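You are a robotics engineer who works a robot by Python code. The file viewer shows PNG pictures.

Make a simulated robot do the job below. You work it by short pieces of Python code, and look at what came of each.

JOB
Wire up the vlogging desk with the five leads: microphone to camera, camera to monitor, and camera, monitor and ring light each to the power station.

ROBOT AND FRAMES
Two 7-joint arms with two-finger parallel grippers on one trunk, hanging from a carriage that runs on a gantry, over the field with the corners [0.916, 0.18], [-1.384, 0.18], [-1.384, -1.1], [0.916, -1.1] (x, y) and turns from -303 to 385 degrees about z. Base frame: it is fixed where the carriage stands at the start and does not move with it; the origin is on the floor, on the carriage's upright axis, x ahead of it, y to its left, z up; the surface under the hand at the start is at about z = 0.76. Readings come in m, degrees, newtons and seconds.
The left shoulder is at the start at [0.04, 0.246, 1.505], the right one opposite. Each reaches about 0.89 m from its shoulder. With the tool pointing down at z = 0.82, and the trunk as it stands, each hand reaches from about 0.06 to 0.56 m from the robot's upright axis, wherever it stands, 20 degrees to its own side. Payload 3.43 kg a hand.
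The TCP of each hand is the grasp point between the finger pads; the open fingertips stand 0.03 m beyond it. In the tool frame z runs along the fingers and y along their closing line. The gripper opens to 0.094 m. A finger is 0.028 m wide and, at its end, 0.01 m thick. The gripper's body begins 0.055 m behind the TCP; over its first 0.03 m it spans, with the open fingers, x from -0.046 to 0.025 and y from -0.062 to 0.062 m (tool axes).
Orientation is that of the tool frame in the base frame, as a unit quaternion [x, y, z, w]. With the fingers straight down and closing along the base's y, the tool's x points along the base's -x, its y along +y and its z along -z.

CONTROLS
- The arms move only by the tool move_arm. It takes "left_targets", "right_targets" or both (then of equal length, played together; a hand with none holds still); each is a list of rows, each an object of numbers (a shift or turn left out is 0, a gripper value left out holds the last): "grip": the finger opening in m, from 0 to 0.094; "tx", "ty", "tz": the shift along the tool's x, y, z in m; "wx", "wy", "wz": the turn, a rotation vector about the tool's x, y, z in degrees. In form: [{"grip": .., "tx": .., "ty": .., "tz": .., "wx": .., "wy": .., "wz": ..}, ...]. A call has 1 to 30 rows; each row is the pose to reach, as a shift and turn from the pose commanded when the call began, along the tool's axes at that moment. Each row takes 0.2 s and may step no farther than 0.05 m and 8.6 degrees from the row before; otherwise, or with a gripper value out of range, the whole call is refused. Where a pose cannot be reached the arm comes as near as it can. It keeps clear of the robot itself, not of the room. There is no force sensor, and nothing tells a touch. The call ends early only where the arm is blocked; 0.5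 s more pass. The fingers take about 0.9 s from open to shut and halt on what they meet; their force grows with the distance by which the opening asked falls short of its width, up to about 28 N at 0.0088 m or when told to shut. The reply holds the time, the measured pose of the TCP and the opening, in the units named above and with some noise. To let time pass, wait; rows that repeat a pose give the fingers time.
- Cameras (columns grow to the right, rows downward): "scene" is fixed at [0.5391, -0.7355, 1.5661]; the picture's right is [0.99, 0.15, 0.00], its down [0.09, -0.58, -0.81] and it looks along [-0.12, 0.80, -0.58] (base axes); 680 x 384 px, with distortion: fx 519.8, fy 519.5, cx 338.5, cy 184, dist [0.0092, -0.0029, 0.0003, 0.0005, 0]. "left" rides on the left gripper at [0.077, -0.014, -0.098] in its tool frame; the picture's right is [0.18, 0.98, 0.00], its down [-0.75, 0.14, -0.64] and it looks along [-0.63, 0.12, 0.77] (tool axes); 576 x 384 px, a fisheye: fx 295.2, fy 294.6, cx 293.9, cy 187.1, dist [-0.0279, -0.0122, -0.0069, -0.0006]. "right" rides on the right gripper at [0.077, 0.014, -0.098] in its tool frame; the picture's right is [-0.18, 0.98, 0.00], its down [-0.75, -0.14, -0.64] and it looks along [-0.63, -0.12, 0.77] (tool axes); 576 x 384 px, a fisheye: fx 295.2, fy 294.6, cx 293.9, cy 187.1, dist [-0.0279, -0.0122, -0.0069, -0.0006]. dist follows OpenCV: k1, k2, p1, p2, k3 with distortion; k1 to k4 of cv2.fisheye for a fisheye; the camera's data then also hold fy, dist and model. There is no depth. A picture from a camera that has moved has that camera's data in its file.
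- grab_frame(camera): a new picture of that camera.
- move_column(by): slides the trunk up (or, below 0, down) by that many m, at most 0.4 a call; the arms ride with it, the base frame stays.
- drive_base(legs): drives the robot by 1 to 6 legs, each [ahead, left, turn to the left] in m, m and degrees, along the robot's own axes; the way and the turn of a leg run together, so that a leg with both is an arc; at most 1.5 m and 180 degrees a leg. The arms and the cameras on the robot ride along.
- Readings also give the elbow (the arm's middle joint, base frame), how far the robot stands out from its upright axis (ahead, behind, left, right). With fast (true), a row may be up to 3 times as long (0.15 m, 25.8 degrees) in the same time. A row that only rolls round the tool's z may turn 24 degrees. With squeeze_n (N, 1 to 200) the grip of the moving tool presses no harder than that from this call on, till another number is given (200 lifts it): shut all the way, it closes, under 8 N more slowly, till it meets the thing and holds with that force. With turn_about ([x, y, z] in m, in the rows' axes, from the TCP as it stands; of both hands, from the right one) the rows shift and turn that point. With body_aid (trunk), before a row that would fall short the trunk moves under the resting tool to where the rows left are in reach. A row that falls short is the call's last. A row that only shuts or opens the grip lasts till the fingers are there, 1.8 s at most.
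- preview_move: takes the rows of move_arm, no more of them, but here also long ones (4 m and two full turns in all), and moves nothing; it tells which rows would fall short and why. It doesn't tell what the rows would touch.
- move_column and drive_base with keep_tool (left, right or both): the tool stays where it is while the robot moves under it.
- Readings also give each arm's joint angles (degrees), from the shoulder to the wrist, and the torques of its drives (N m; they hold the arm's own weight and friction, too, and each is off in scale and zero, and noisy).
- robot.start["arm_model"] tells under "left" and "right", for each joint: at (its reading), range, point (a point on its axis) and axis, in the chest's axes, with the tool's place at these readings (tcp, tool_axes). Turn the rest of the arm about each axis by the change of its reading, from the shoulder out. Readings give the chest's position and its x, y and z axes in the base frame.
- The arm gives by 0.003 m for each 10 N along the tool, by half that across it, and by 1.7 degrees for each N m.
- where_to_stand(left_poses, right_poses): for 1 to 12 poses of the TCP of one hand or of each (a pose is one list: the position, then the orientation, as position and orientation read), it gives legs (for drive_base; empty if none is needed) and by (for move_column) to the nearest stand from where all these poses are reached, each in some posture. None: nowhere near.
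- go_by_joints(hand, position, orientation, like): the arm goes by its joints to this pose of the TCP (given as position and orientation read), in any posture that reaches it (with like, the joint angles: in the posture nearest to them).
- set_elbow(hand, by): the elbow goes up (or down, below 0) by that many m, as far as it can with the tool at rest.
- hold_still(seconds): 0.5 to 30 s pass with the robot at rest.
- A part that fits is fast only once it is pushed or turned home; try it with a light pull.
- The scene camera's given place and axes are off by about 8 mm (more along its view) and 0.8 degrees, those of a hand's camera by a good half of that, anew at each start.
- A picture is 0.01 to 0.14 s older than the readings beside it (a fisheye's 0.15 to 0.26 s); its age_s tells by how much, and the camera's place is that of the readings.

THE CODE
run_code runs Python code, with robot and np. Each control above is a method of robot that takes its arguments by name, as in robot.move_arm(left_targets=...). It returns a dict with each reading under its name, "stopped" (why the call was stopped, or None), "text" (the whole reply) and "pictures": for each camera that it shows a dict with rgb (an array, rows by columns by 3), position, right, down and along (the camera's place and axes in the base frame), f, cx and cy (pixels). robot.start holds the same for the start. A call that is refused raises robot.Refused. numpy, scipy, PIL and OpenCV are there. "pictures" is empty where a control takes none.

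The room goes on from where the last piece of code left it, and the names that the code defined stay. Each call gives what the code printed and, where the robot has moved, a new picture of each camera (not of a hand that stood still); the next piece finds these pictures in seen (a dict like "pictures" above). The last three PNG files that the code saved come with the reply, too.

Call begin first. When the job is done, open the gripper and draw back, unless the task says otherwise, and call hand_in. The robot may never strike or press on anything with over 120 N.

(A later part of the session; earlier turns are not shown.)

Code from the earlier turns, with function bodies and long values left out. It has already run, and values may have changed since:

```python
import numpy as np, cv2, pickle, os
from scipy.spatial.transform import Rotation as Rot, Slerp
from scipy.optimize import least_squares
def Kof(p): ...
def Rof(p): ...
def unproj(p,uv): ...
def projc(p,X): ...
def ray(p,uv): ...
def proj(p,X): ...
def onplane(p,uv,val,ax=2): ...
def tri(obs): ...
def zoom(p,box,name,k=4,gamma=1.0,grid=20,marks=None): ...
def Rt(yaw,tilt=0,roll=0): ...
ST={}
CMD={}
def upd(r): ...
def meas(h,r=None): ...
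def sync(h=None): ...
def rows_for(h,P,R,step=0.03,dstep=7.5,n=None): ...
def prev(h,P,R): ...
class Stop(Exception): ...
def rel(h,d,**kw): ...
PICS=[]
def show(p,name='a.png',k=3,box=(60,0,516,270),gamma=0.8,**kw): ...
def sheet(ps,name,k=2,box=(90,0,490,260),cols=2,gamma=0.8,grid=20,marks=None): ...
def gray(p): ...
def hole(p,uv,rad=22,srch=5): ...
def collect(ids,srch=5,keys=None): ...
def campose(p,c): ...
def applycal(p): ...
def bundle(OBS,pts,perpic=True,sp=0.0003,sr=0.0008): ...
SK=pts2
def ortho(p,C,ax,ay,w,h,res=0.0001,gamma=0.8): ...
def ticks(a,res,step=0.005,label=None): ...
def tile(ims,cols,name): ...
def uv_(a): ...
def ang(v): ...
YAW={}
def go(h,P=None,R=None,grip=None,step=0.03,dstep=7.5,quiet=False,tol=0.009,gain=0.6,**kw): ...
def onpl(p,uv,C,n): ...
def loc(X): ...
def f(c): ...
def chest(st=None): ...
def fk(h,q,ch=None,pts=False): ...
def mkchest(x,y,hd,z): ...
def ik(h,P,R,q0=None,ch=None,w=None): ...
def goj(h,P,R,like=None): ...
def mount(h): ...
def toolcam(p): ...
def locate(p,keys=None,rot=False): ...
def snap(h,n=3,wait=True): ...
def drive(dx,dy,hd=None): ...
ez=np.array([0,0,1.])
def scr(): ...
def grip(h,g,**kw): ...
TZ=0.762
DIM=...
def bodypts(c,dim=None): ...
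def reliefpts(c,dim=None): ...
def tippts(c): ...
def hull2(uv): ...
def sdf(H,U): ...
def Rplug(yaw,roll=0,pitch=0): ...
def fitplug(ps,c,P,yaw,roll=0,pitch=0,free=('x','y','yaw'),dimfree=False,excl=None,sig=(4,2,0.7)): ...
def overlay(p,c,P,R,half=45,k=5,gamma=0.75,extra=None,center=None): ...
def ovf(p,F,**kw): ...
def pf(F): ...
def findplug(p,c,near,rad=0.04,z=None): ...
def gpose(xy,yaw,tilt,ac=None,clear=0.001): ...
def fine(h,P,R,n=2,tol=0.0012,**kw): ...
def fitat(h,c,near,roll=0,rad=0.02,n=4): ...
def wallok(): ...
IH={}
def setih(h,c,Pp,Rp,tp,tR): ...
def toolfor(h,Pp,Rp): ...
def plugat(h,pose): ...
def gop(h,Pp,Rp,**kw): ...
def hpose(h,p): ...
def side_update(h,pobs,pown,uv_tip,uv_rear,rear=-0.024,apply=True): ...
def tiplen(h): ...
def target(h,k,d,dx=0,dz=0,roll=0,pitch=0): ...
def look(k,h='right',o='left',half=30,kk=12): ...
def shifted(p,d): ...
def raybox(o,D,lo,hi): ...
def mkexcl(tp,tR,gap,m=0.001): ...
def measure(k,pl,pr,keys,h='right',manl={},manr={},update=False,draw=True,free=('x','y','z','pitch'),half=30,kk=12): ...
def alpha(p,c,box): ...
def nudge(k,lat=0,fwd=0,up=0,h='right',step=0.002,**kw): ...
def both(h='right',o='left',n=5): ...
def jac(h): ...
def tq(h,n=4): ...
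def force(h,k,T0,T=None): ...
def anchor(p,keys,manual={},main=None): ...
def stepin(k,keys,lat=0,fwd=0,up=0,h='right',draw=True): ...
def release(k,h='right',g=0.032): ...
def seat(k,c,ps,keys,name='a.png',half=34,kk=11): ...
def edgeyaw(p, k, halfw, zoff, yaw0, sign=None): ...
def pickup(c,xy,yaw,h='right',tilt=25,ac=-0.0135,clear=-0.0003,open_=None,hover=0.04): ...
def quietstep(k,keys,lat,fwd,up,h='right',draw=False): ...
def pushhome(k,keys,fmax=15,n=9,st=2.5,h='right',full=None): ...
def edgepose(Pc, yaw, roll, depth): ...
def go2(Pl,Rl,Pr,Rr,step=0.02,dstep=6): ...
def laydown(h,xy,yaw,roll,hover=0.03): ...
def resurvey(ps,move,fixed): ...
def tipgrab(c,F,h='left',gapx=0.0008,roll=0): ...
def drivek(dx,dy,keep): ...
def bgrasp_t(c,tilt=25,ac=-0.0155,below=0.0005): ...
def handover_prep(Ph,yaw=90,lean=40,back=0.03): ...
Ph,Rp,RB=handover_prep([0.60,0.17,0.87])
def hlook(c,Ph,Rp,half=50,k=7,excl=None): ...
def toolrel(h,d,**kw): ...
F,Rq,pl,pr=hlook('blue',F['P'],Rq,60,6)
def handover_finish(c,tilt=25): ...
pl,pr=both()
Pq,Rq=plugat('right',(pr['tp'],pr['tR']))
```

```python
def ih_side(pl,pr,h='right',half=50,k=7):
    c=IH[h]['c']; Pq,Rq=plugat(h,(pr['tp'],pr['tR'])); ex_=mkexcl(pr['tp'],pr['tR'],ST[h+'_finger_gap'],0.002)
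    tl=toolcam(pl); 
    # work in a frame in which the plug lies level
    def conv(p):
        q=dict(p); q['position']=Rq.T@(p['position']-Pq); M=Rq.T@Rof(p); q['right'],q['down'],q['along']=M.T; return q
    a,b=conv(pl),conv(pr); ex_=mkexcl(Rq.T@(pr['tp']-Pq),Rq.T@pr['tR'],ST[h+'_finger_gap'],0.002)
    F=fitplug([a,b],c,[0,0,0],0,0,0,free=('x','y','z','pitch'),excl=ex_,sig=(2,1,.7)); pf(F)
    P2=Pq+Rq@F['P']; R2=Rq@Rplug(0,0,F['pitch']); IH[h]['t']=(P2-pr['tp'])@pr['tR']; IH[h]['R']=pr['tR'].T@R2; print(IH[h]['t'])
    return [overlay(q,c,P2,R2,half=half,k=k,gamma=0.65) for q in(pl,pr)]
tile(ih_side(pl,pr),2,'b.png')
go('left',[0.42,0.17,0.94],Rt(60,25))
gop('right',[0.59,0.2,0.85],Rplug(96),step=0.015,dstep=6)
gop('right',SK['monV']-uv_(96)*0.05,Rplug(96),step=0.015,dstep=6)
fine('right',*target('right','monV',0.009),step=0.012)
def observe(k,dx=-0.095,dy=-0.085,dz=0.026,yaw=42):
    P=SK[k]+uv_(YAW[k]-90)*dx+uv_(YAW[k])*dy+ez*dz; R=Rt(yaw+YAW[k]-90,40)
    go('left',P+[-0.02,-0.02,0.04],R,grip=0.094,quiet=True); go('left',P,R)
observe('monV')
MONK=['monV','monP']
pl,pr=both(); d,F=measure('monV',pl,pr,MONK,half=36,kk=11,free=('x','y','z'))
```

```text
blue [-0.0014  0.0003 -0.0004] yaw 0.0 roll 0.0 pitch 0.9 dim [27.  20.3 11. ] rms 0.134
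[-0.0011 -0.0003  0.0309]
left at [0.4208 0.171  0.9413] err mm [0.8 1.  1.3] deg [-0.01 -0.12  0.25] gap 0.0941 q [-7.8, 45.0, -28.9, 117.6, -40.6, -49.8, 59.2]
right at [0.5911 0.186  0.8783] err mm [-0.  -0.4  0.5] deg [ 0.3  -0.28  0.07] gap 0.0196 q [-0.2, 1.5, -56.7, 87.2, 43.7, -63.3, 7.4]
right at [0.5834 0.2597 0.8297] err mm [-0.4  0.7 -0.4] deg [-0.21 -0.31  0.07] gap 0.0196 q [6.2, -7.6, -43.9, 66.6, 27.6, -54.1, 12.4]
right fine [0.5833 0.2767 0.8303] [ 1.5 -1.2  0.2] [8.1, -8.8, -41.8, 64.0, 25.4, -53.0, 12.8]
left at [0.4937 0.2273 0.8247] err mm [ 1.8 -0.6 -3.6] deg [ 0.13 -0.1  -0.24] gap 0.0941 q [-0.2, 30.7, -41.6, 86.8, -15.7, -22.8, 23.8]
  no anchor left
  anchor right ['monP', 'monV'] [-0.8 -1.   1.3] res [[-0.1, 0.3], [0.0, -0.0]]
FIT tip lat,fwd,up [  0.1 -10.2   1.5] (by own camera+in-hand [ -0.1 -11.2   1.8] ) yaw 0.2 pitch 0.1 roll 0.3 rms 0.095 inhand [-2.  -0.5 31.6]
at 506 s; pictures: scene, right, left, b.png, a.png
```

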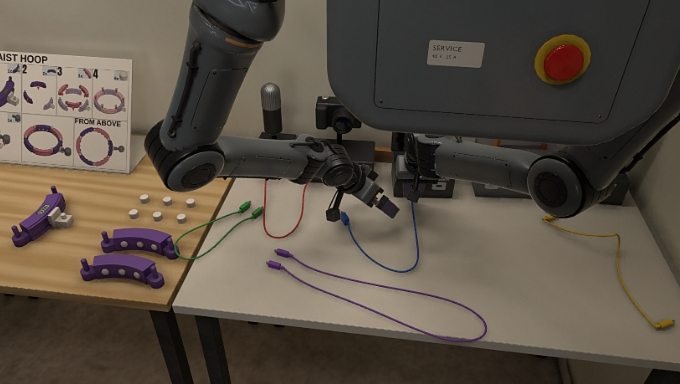

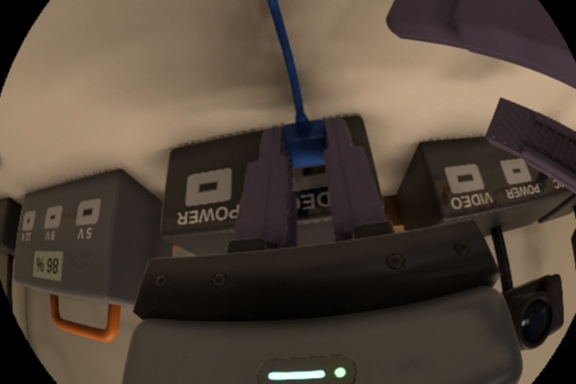

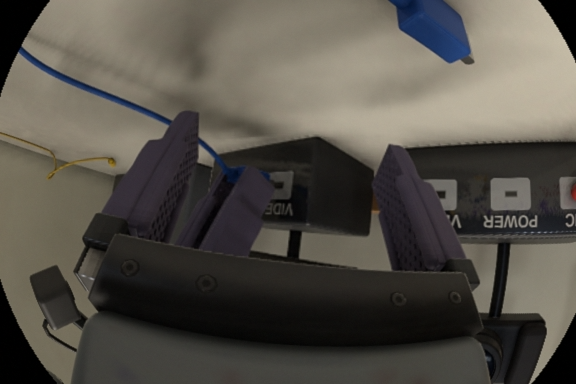

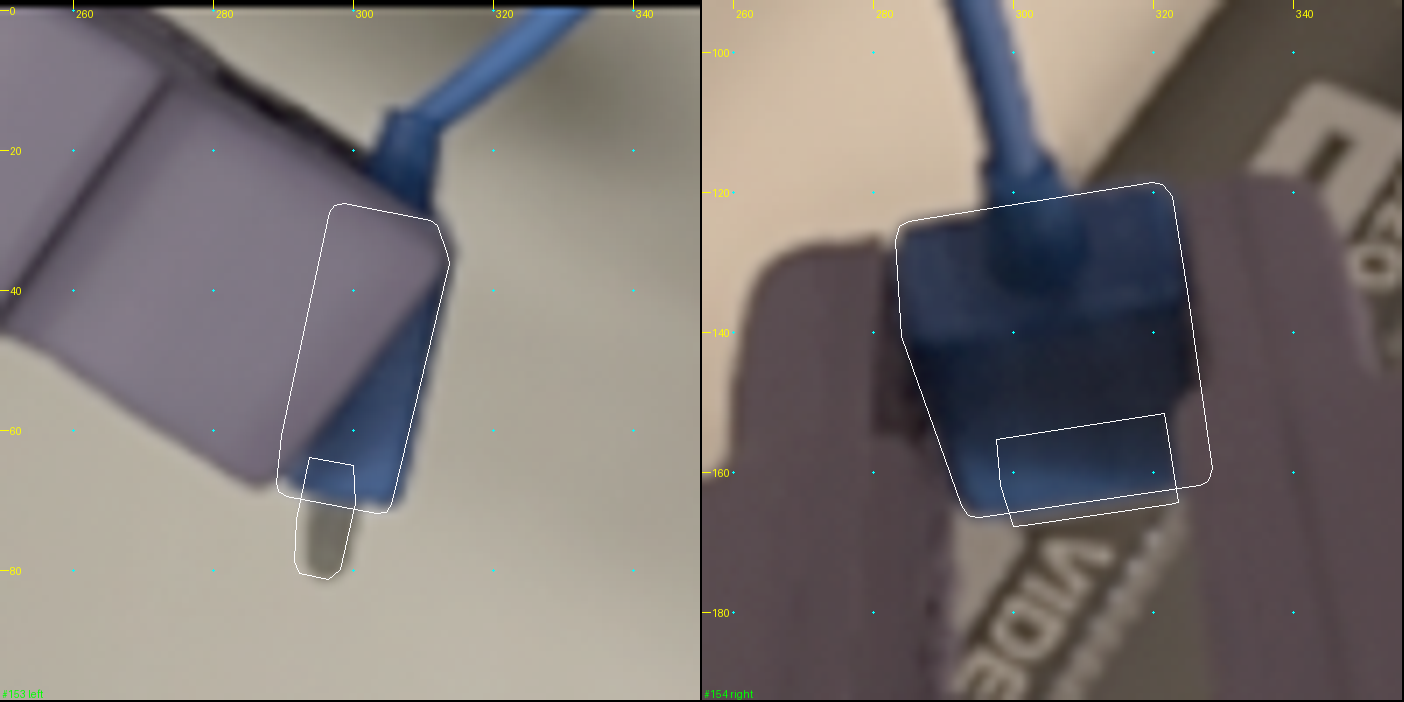

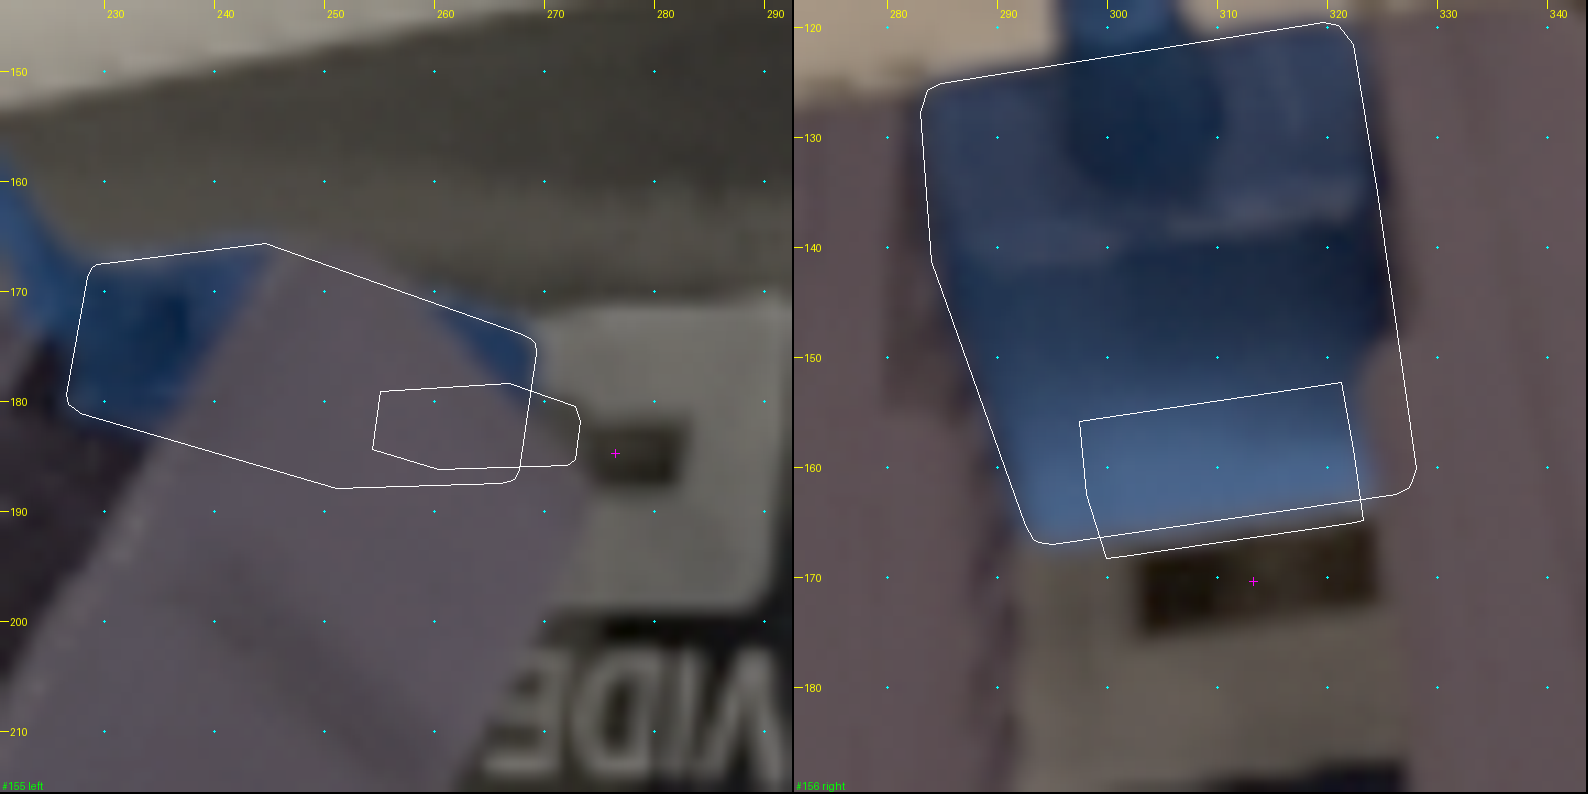

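```python
d,F=measure('monV',pl,pr,MONK,manl={'monV':(276.4,185.1)},update=True,draw=False,free=('x','y','z'))
_measure=measure
def measure(k,pl,pr,keys,h='right',**kw):
    kw.setdefault('free',('x','y','z')); return _measure(k,pl,pr,keys,h,**kw)
T0=tq('right',3)
d,Fv=stepin('monV',['monP'],0.1-d[0]*1000,-d[1]*1000-3,-d[2]*1000)
```

```text
anchor left ['monV'] [-0.  -0.  -0.3] res [[0.0, -0.0]]
  anchor right ['monP', 'monV'] [-0.8 -1.   1.3] res [[-0.1, 0.3], [0.0, -0.0]]
FIT tip lat,fwd,up [  0.1 -10.    1.3] (by own camera+in-hand [ -0.1 -11.2   1.8] ) yaw 0.2 pitch 0.1 roll 0.3 rms 0.100 inhand [-2.1 -0.6 31.8]
  anchor right ['monP'] [-0.1  0.2  0.4] res [[0.0, 0.0]]
FIT tip lat,fwd,up [ 0.7 -1.5 -0.1] (by own camera+in-hand [ 0.8  0.2 -0.9] ) yaw 0.1 pitch 0.1 roll 0.3 rms 0.111 inhand [-0.9 -0.4 30.4]
   force lat,fwd,up [ 0.6 -0.1  0.8] cmd-meas [ 0.  -1.4 -0.3]
at 510 s; pictures: scene, right, a.png
```

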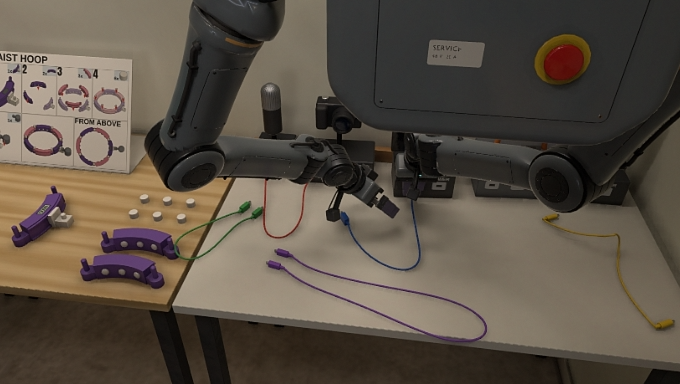

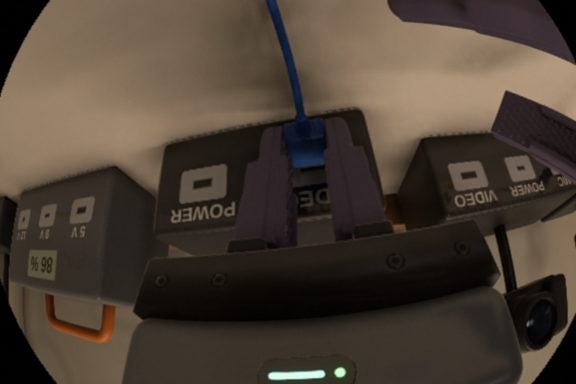

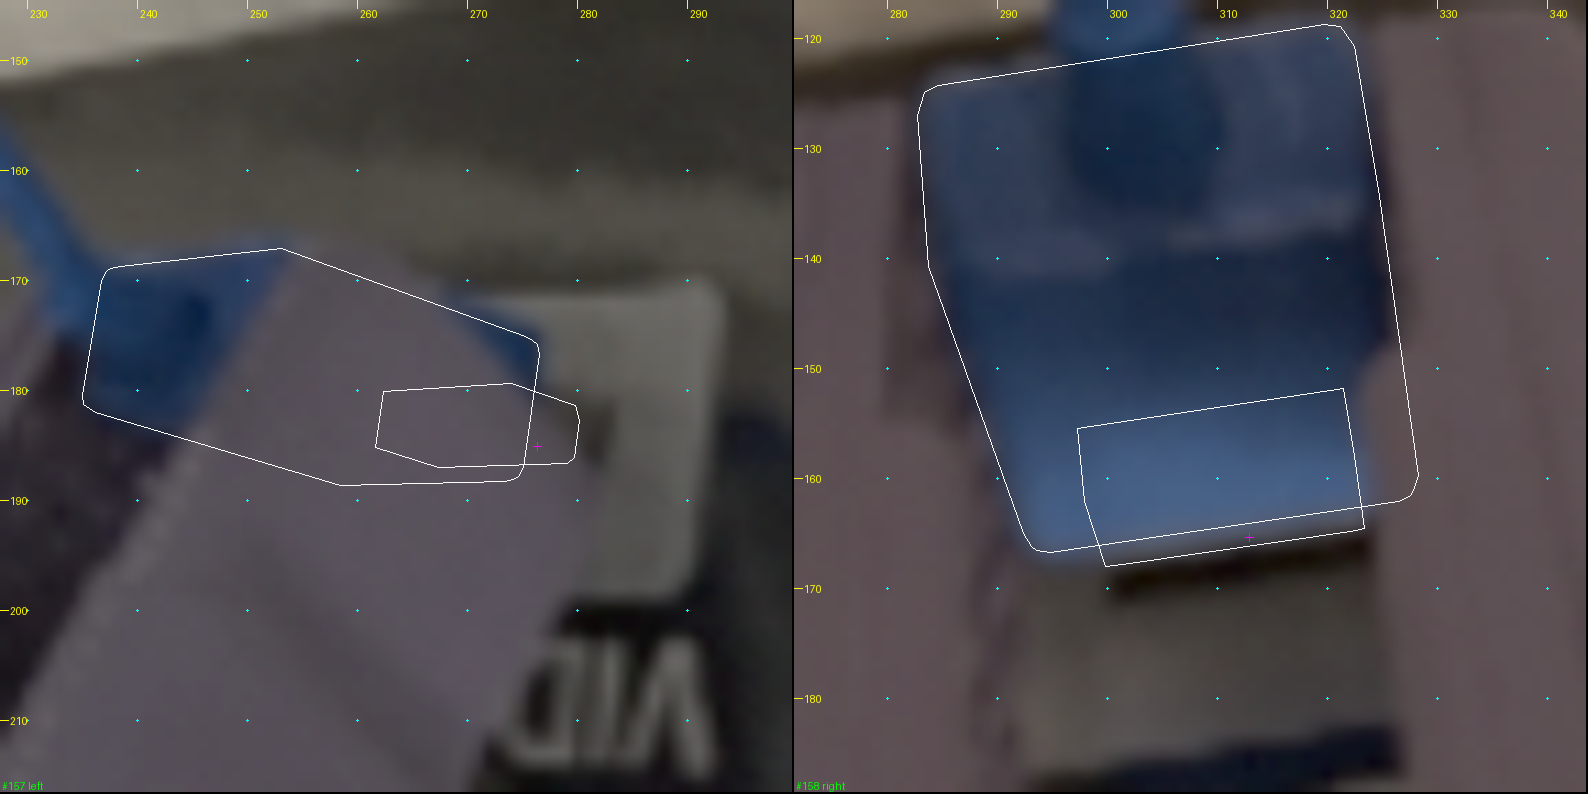

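```python
def holepx(p,k,near=None):
    h=hole(p,proj(p,SK[k])[0] if near is None else near,srch=6); return None if h is None else h[0]
def advance(p0,p,keys,k,cache={}):
    # forward travel of the camera relative to the given holes since picture p0
    f=uv_(YAW[k]); out=[]
    for q in keys:
        u0=holepx(p0,q); u=holepx(p,q)
        if u is None and (p0['id'],q) in cache: u=holepx(p,q,cache[(p0['id'],q)])
        if u0 is None or u is None: continue
        cache[(p0['id'],q)]=u
        s=least_squares(lambda s:proj(p0,SK[q]-f*s[0])[0]-proj(p0,SK[q])[0]-(u-u0),[0.],x_scale=1e-3); out.append((q,round(s.x[0]*1000,1),round(np.abs(s.fun).max(),1)))
    return out
def pstep(k,fwd,own,other,lat=0,up=0,h='right'):
    nudge(k,lat,fwd,up,h); pr=snap(h,4); T=tq(h,2); Fv=force(h,k,T0,T); f=uv_(YAW[k])
    a=advance(PREF,pr,own,k); b=advance(PREF,pr,other,k)
    print('step %.1f'%fwd,'F',Fv.round(1),'tcp adv %.1f'%((pr['tp']-PREF['tp'])@f*1000),'rel device',[(q,float(s),float(e)) for q,s,e in a],'rel others',[(q,float(s)) for q,s,e in b]); return Fv,a,b,pr
PREF=PICS[-1]
for i in range(4):
    Fv,a,b,pr=pstep('monV',2.5,['monP'],['camP','camV','v5','v9'],lat=-0.2 if i==0 else 0)
    if Fv[1]>7: break
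pl=snap('left'); d,F=measure('monV',pl,pr,['monP','camP','camV','v5'],half=36,kk=11)
```

```text
step 2.5 F [ 0.1  3.  -1.4] tcp adv 1.5 rel device [('monP', 2.4, 0.3)] rel others [('camP', 2.0), ('camV', 1.9), ('v5', 2.1), ('v9', 2.1)]
step 2.5 F [ 0.1  5.  -3.6] tcp adv 2.8 rel device [('monP', 3.2, 0.3)] rel others [('camP', 3.0), ('camV', 3.0), ('v5', 2.9), ('v9', 2.9)]
step 2.5 F [ 1.2  7.  -2.9] tcp adv 4.3 rel device [('monP', 4.6, 0.2)] rel others [('camP', 3.3), ('camV', 3.4), ('v5', 4.8), ('v9', 4.9)]
  anchor right ['camP', 'camV', 'monP', 'v5'] [-0.1 -0.6  0.1] res [[0.0, -0.0], [0.0, -0.0], [-0.1, 0.1], [0.2, -0.0]]
FIT tip lat,fwd,up [0.1 1.7 0.9] (by own camera+in-hand [ 0.3  3.6 -0.2] ) yaw 0.3 pitch -0.1 roll 0.3 rms 0.131 inhand [-0.8 -0.4 30. ]
at 517 s; pictures: scene, right, a.png
```

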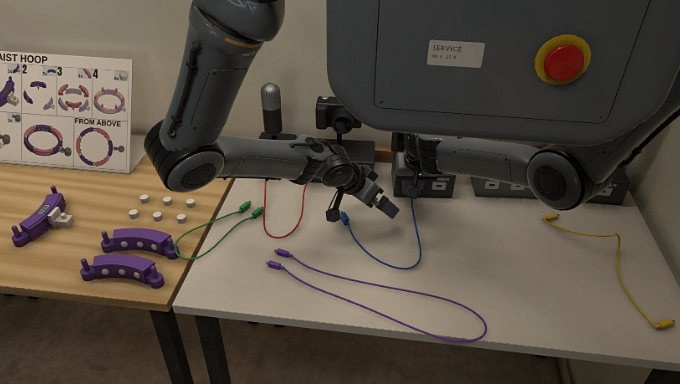

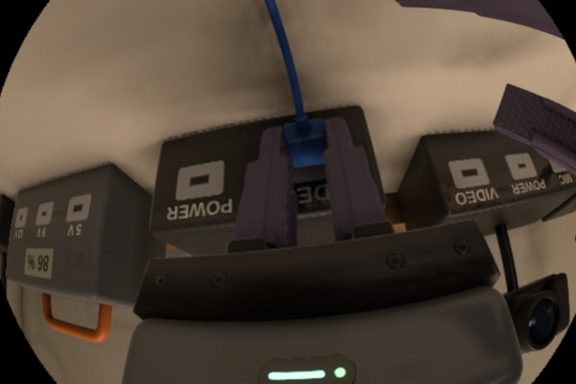

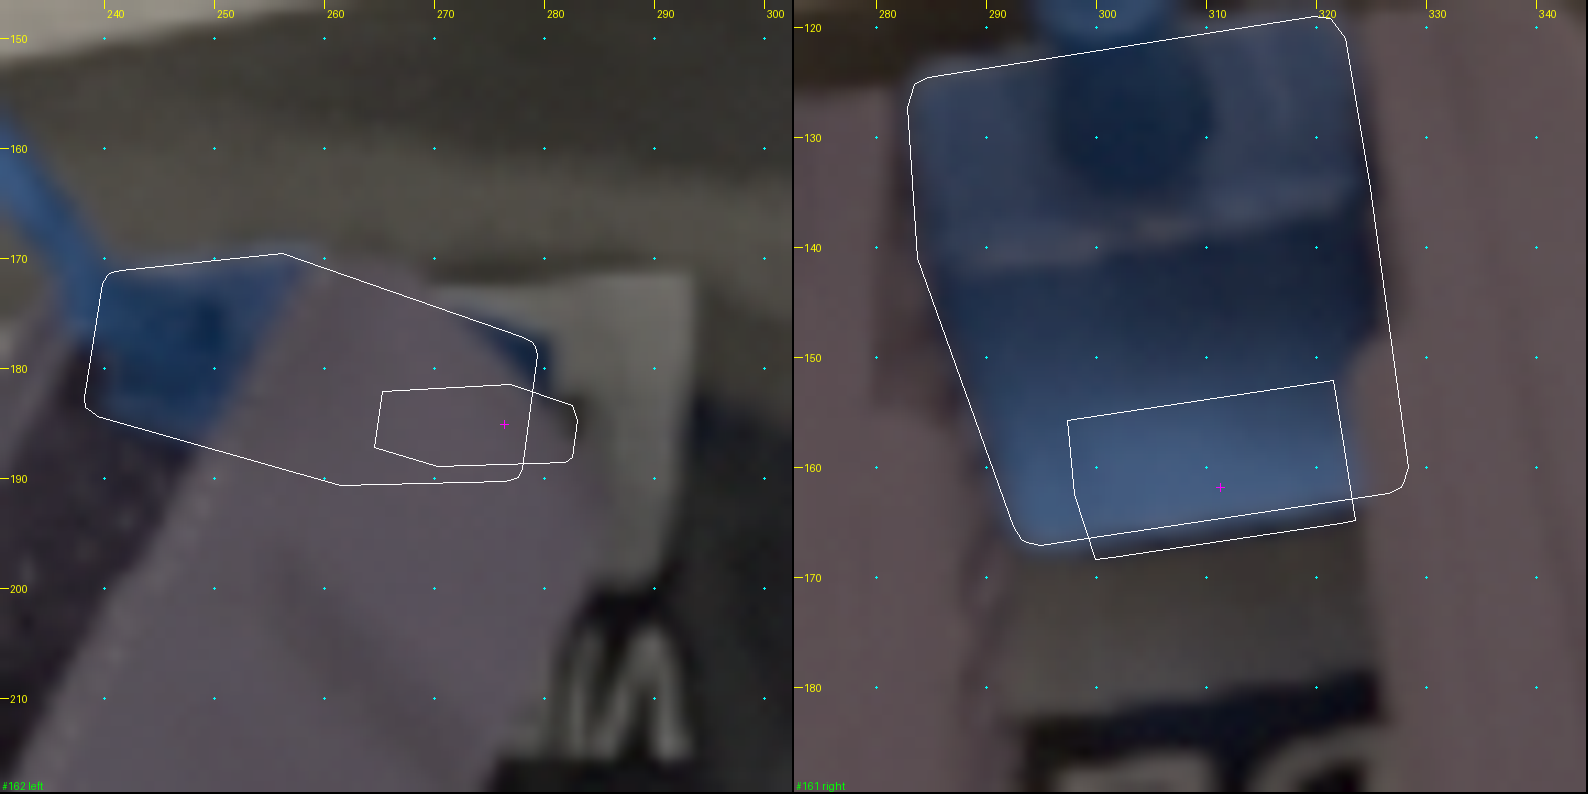

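```python
for i in range(4):
    Fv,a,b,pr=pstep('monV',2.5,['monP'],['camP','camV','v5','v9'])
    if Fv[1]>14 or np.mean([x[1] for x in b])-a[0][1]>2: break
pl=snap('left'); d,F=measure('monV',pl,pr,['monP'],half=36,kk=11)
```

```text
step 2.5 F [-0.5  9.5 -6.2] tcp adv 5.6 rel device [('monP', 6.1, 0.0)] rel others [('camP', 5.1), ('camV', 4.8), ('v5', 5.7), ('v9', 5.6)]
step 2.5 F [ 1.   8.6 -5. ] tcp adv 8.3 rel device [('monP', 9.8, 0.4)] rel others [('camP', 6.5), ('camV', 6.5), ('v5', 9.9), ('v9', 10.2)]
step 2.5 F [ 0.9  9.4 -5. ] tcp adv 10.4 rel device [('monP', 10.8, 0.5)] rel others [('camP', 7.7), ('camV', 7.7), ('v5', 11.0), ('v9', 11.3)]
step 2.5 F [-0.4 15.4 -8.6] tcp adv 9.8 rel device [('monP', 10.8, 0.4)] rel others [('camP', 7.4), ('camV', 7.2), ('v5', 11.1), ('v9', 11.4)]
  anchor right ['monP'] [0.1 0.3 0.6] res [[-0.0, 0.0]]
FIT tip lat,fwd,up [0.1 6.4 1.4] (by own camera+in-hand [ 0.4  9.6 -0.7] ) yaw 0.2 pitch -0.7 roll -0.3 rms 0.156 inhand [-0.  -0.3 28.5]
at 527 s; pictures: scene, right, a.png
```

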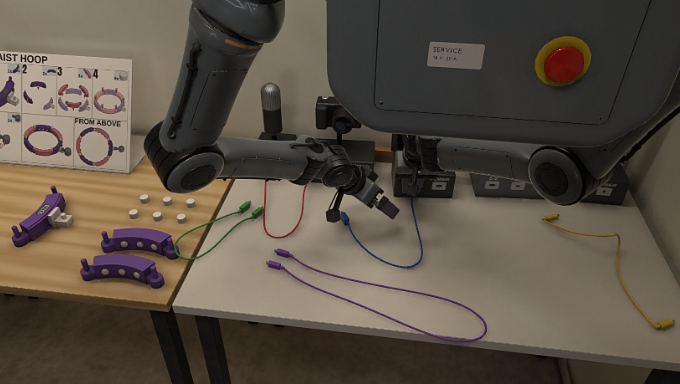

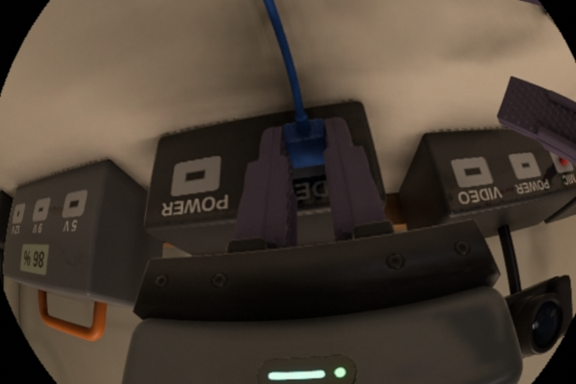

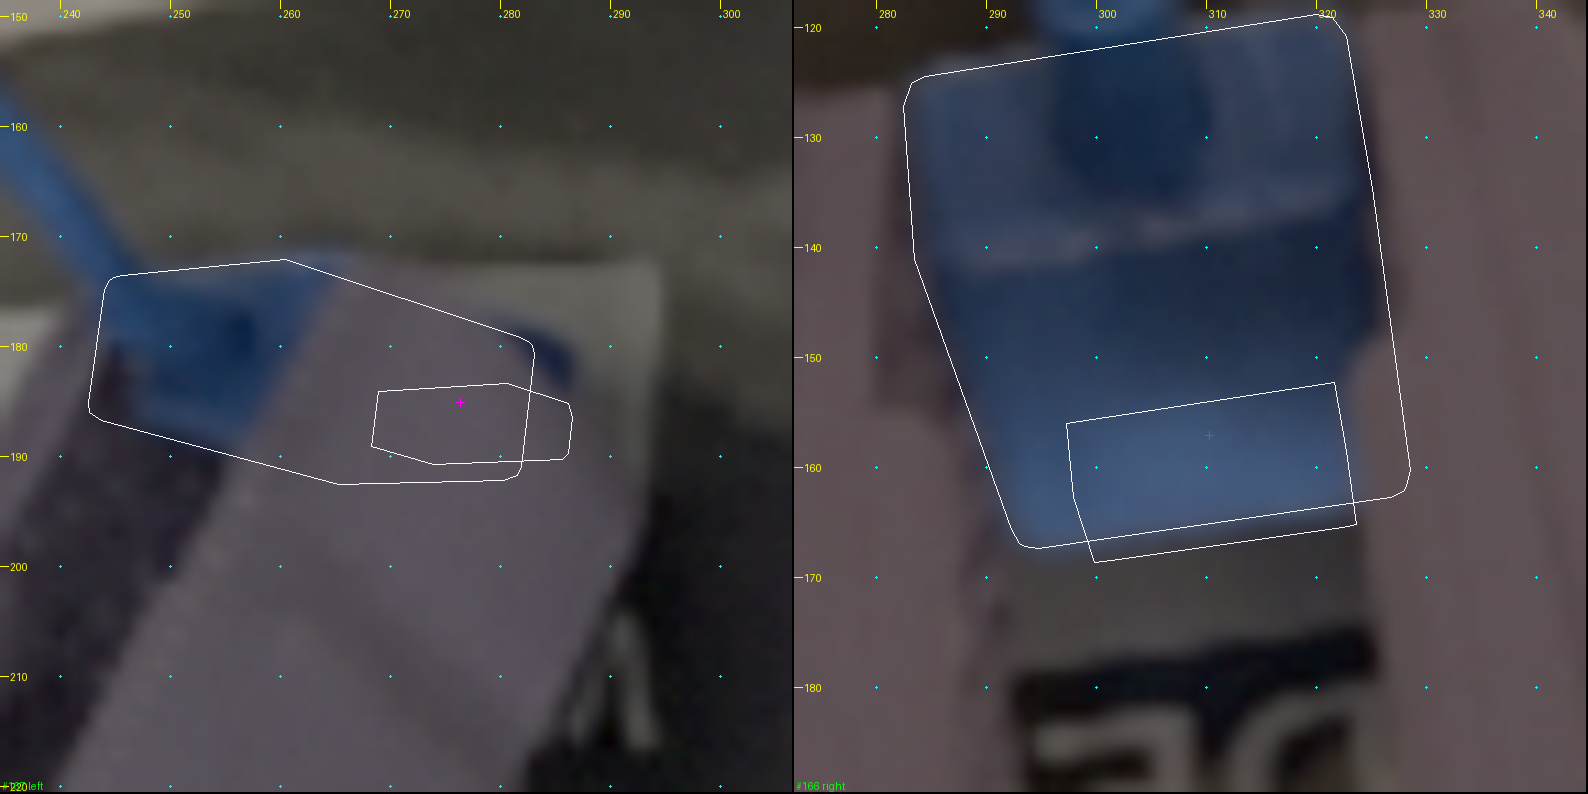

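```python
def finish(k,own,other,c,back=7,keys=None):
    Fv,a,b,pr=pstep(k,-back,own,other)
    for i in range(3):
        if Fv[1]<-2.5: break
        Fv,a,b,pr=pstep(k,-2,own,other)
    nudge(k,0,-Fv[1]*0.5,0); release(k,g=DIM[c][1]+0.018)
    pl,pr=both(); seat(k,c,[pl,pr],own if keys is None else keys)
finish('monV',['monP'],['camP','camV','v5','v9'],'blue')
```

```text
step -7.0 F [ 0.9  3.3 -0.1] tcp adv 10.1 rel device [('monP', 10.7, 0.3)] rel others [('camP', 7.9), ('camV', 7.7), ('v5', 10.9), ('v9', 11.2)]
step -2.0 F [ 3.1 -1.7  2.3] tcp adv 9.5 rel device [('monP', 10.6, 0.2)] rel others [('camP', 8.0), ('camV', 7.9), ('v5', 11.0), ('v9', 11.2)]
step -2.0 F [ 3.7 -5.   3.6] tcp adv 8.8 rel device [('monP', 10.4, 0.1)] rel others [('camP', 8.1), ('camV', 8.2), ('v5', 10.8), ('v9', 11.0)]
right gap 0.0379 pos [0.5814 0.2948 0.8295] tq [10.61, -8.27, 0.87, 8.39, 0.3, 0.36, 0.11]
  anchor left ['monP'] [ 0.6 -0.5  0.5] res [[-0.0, 0.0]]
  anchor right ['monP'] [-0.7  0.4  0.3] res [[0.0, 0.0]]
at 537 s; pictures: scene, right, a.png
```

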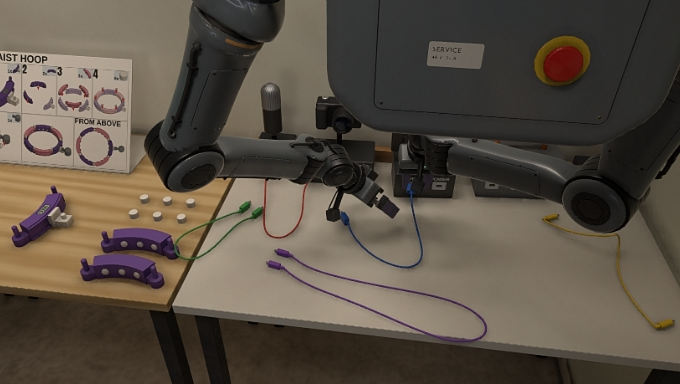

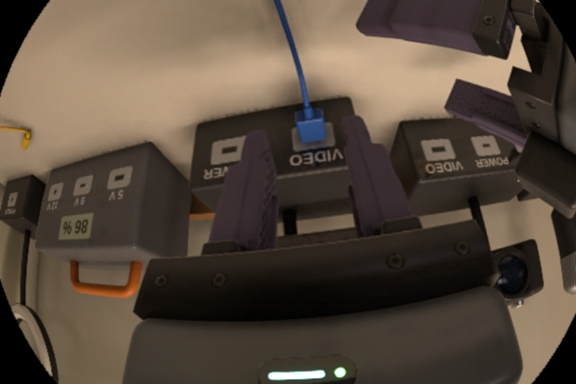

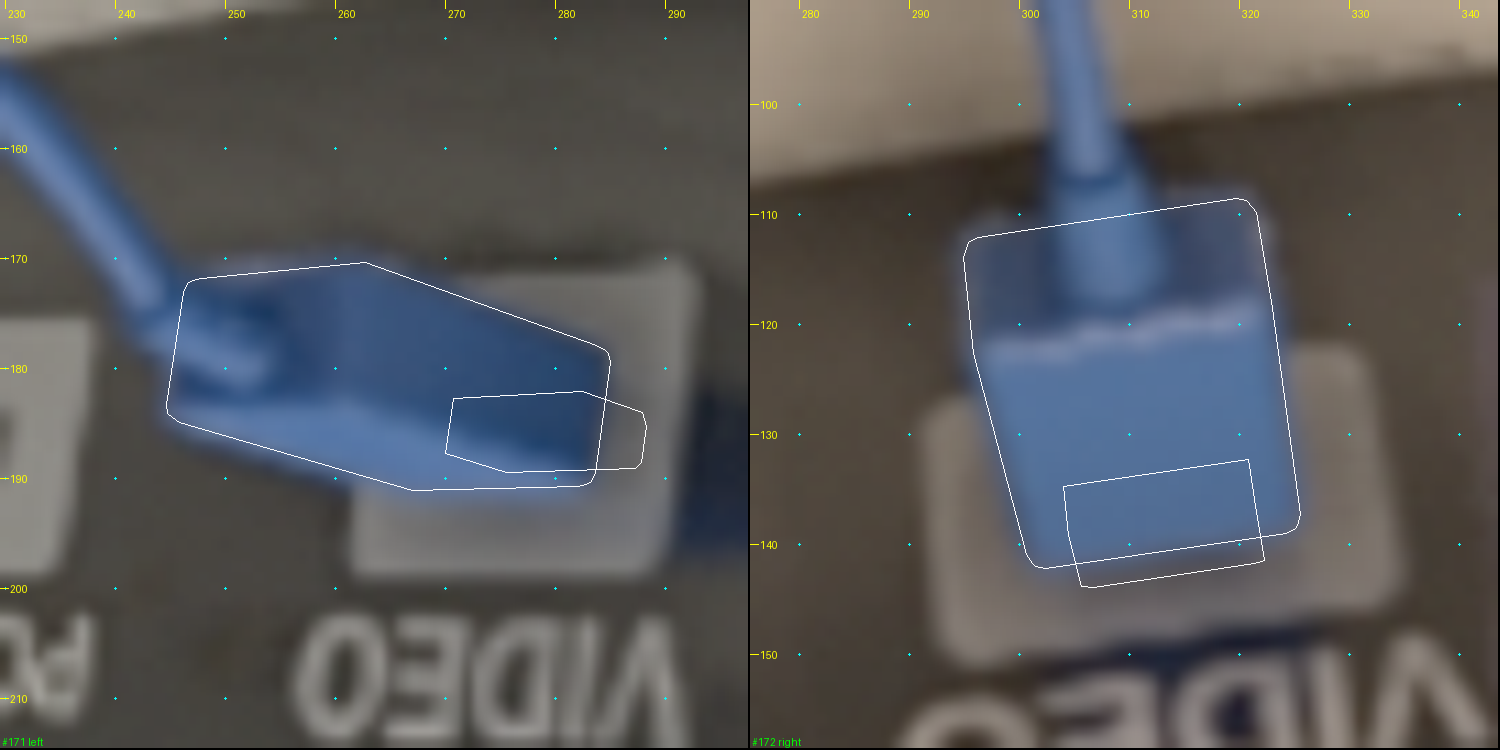

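```python
go('right',[0.76,0.16,0.94],Rt(95,20),quiet=True)
go('left',[0.47,0.18,0.93],Rt(70,20),quiet=True)
s1=snap('scene',3)
drive(-0.15,0.0)
goj('left',[0.36,0.17,0.93],Rt(100,5))
go('left',[0.42,0.21,0.84],Rt(110,0),grip=0.045)
def edgefit(c,near,rad=0.03,h='left'):
    p=snap(h,4); hz=TZ+DIM[c][1]/2; xy,yw=findplug(p,c,near,rad,hz); F=fitplug([p],c,list(xy)+[hz],yw,90,free=('x','y','yaw','roll')); pf(F); return p,F
p,F=edgefit('blue',[0.42,0.21]); tile([ovf(p,F)],1,'a.png')
```

```text
base [0.4711, -0.1794, 89.8] None L [0.3186 0.1794 0.9304] R [0.6076 0.162  0.9431] [0.398, 0.101, 0.459, 0.408]
left goj at [0.3606 0.1704 0.9289] err [ 0.6  0.4 -1.1] q [-9.4, 8.0, -26.6, 108.9, -3.8, -92.9, 41.8] wanted [ -9.   8. -27. 109.  -2. -93.  40.]
left at [0.4216 0.2104 0.8405] err mm [1.6 0.4 0.5] deg [ 0.09 -0.07 -0.05] gap 0.0447 q [2.0, -1.4, -29.6, 80.2, 1.3, -82.5, 48.5]
blue [0.4264 0.2067 0.7722] yaw 120.3 roll 90.3 pitch 0.0 dim [27.  20.3 11. ] rms 0.061
at 547 s; pictures: scene, right, left, a.png
```

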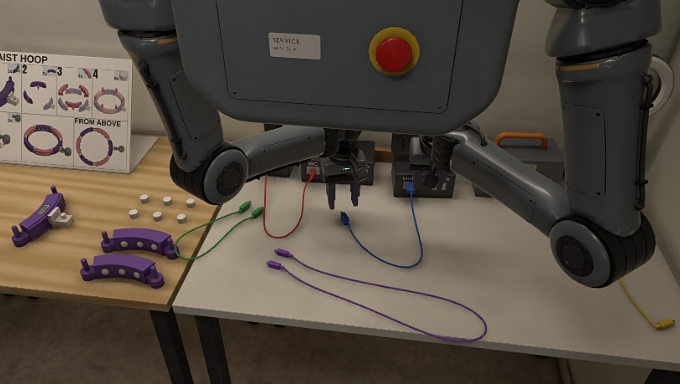

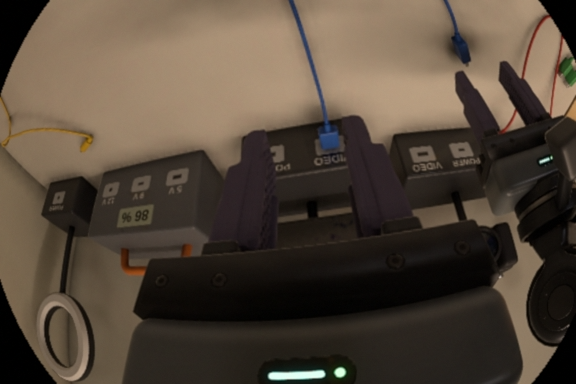

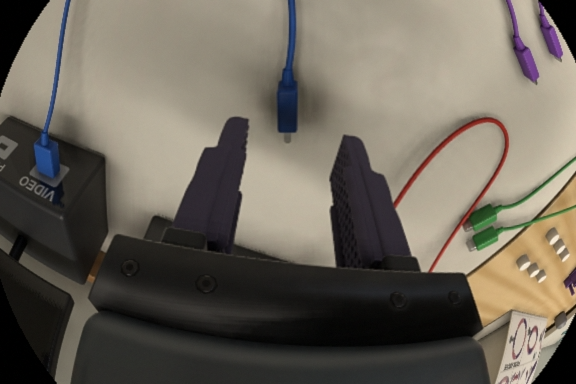

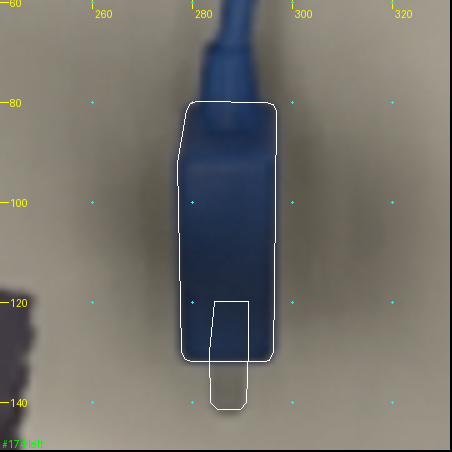

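```python
go('right',[0.66,0.12,0.95],Rt(90,20),quiet=True)
tile(tipgrab('blue',F),2,'b.png')
Ph,Rp,RB=handover_prep([0.45,0.18,0.87])
def own_fit(c,Pq,Rq,pr):
    e=Rot.from_matrix(Rq).as_euler('ZYX',degrees=True)
    F=fitplug([pr],c,Pq,e[0],e[2],-e[1],free=('x','y','z'),excl=mkexcl(pr['tp'],pr['tR'],ST['right_finger_gap']),sig=(2.5,1.5,.7))
    t=(F['P']-pr['tp'])@pr['tR']; print('own fit',(t*1000).round(1),'rms %.3f'%F['rms']); return F,t
def handover_close_in(c,Ph,Rp):
    F,Rq,pl,pr=hlook(c,Ph,Rp,60,6); t=(F['P']-pr['tp'])@pr['tR']
    toolrel('right',t-bgrasp_t(c)-[0,-0.0005,0.001],step=0.005)
    pl,pr=both(); F2,t=own_fit(c,F['P'],Rp,pr)
    tile([np.array(zoom(pl,(245,45,365,165),None,6,0.65)),overlay(pr,c,F2['P'],Rp,half=60,k=6,gamma=0.65)],2,'a.png')
    return t
t=handover_close_in('blue',Ph,Rp)
```

```text
left fine [0.4122 0.2298 0.792 ] [-0.1 -1.  -0.5] [6.0, -4.6, -25.9, 66.4, 4.8, -73.8, 52.1]
blue [0.4273 0.2068 0.7722] yaw 120.0 roll 90.4 pitch 0.0 dim [27.  20.3 11. ] rms 0.063
 err [-0.1 -1.4  0. ]
left gap 0.0034 pos [0.4122 0.2297 0.792 ] tq [10.83, -5.62, -0.21, 8.53, 0.0, -0.03, -0.01]
in hand [0.0277 0.     0.0205]
left at [0.4355 0.2076 0.8862] err mm [-1.3 -0.1  0.5] deg [0.22 0.13 0.34] gap 0.0034 q [9.9, 16.1, -27.0, 80.4, -66.0, -29.9, 90.9]
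right at [0.5316 0.1303 0.9395] err mm [-1.   3.4  0.2] deg [-0.01 -0.22  0.08] gap 0.0359 q [-27.4, 9.7, -6.4, 110.3, -47.7, -26.3, 67.6]
every row is in reach
right at [0.4899 0.1516 0.903 ] err mm [-1.  -0.7 -1.3] deg [-0.02  0.21  0.17] gap 0.0359 q [-22.0, 5.2, -11.1, 99.7, -41.8, -25.9, 60.7]
blue [0.4496 0.1828 0.869 ] yaw 90.1 roll 50.0 pitch 1.6 dim [27.  20.3 11. ] rms 0.212
plug in right tool [-5.2 -0.7 60.8] want [-2.6  0.  30.1] rot [-0.3 -1.1 -1.3]
own fit [-2.4  0.1 30.3] rms 0.161
at 566 s; pictures: scene, right, left, b.png, a.png
```

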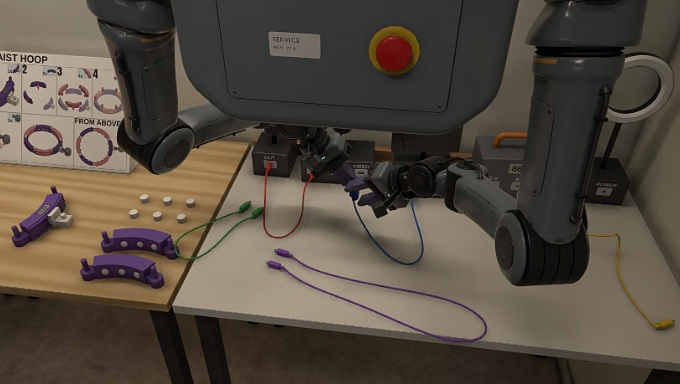

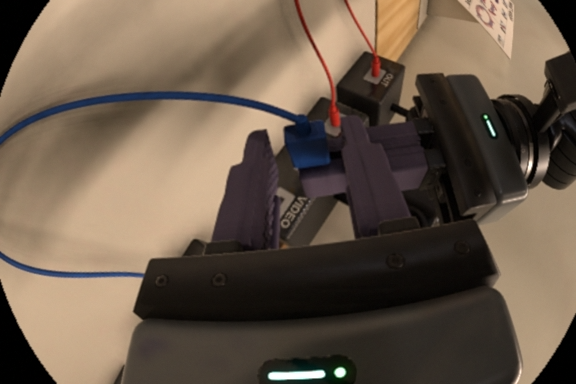

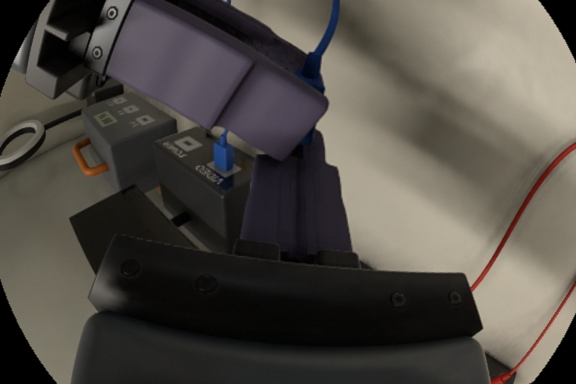

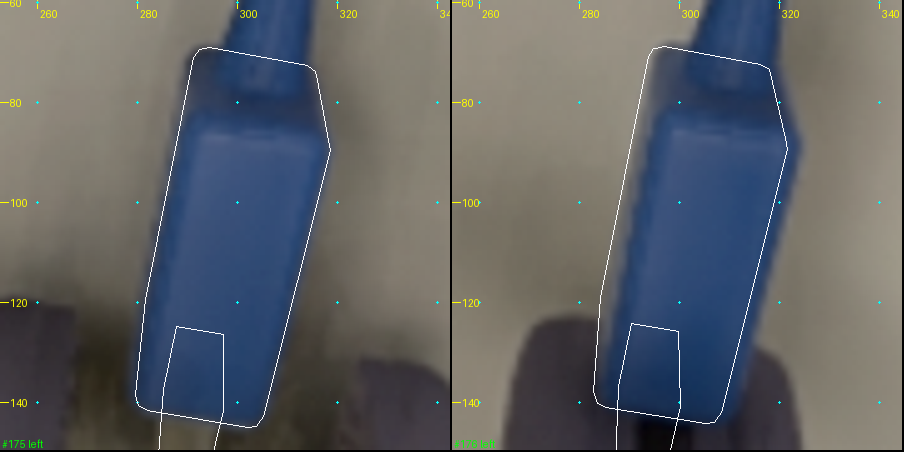

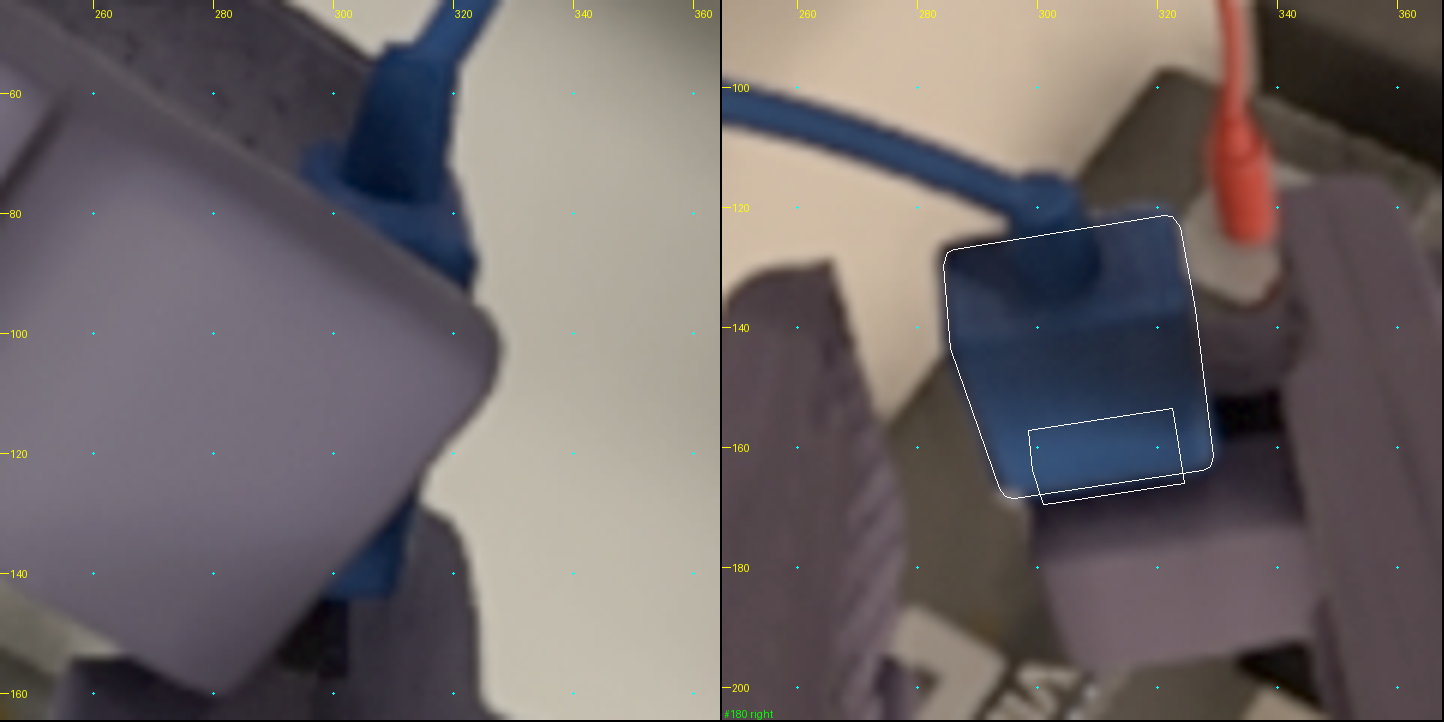

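```python
toolrel('right',[0.0018,0.0003,-0.0008],step=0.005)
handover_finish('blue')
pl,pr=both(); tile(ih_side(pl,pr),2,'b.png')
go('left',[0.28,0.15,0.95],Rt(60,25))
def approach(k,stand=0.010,mid=None):
    if mid is not None: gop('right',mid,Rplug(YAW[k]),step=0.015,dstep=6)
    gop('right',SK[k]-uv_(YAW[k])*0.055+[0,0,0.004],Rplug(YAW[k]),step=0.015,dstep=6)
    fine('right',*target('right',k,stand),step=0.012)
approach('camV',0.016,[0.45,0.22,0.85])
observe('camV',dx=-0.085,dy=-0.095,dz=0.034,yaw=46)
pl,pr=both(); d,F=measure('camV',pl,pr,['camV','camP','monP'],half=36,kk=11)
```

```text
right gap 0.02 pos [0.4714 0.1647 0.8862] tq [3.18, -2.1, -0.16, 9.04, -0.39, 0.85, 0.12]
left gap 0.0207 pos [0.4353 0.2073 0.8859] tq [11.24, 0.26, 3.02, 7.84, 0.04, 0.69, -0.01]
blue [0.0013 0.0003 0.0007] yaw 0.0 roll 0.0 pitch 1.1 dim [27.  20.3 11. ] rms 0.149
[-0.004  -0.0003  0.031 ]
left at [0.2788 0.1511 0.9493] err mm [-1.2  1.1 -0.7] deg [ 0.06  0.4  -0.22] gap 0.0942 q [-4.3, 50.3, -37.6, 122.0, -37.1, -51.6, 64.6]
right at [0.4501 0.2035 0.8785] err mm [-0.6 -0.3  1.8] deg [-0.01 -0.09  0.16] gap 0.02 q [6.7, 7.6, -61.5, 88.0, 31.4, -69.0, 27.8]
right at [0.4558 0.2844 0.8341] err mm [ 1.5 -2.   0.9] deg [-0.02 -0.16 -0.28] gap 0.02 q [11.4, -1.6, -47.9, 67.8, 18.0, -58.3, 28.4]
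right fine [0.454  0.304  0.8284] [ 0.7  0.6 -0.8] [13.8, -3.7, -45.8, 62.5, 15.7, -56.1, 28.5]
left at [0.3734 0.2573 0.8368] err mm [ 2.2 -0.4  0.4] deg [-0.18  0.06 -0.27] gap 0.0942 q [7.5, 29.4, -49.1, 85.3, -13.9, -26.3, 30.1]
  anchor left ['camP'] [ 1.2 -0.2  0.5] res [[-0.0, 0.0]]
  anchor right ['camP', 'monP'] [-0.7 -1.   0.4] res [[0.0, -0.1], [-0.0, 0.1]]
FIT tip lat,fwd,up [  0.4 -16.7   0. ] (by own camera+in-hand [  0.2 -16.4  -0.8] ) yaw 0.2 pitch -0.0 roll -0.1 rms 0.109 inhand [-4.  -0.5 30.1]
at 582 s; pictures: scene, right, left, b.png, a.png
```

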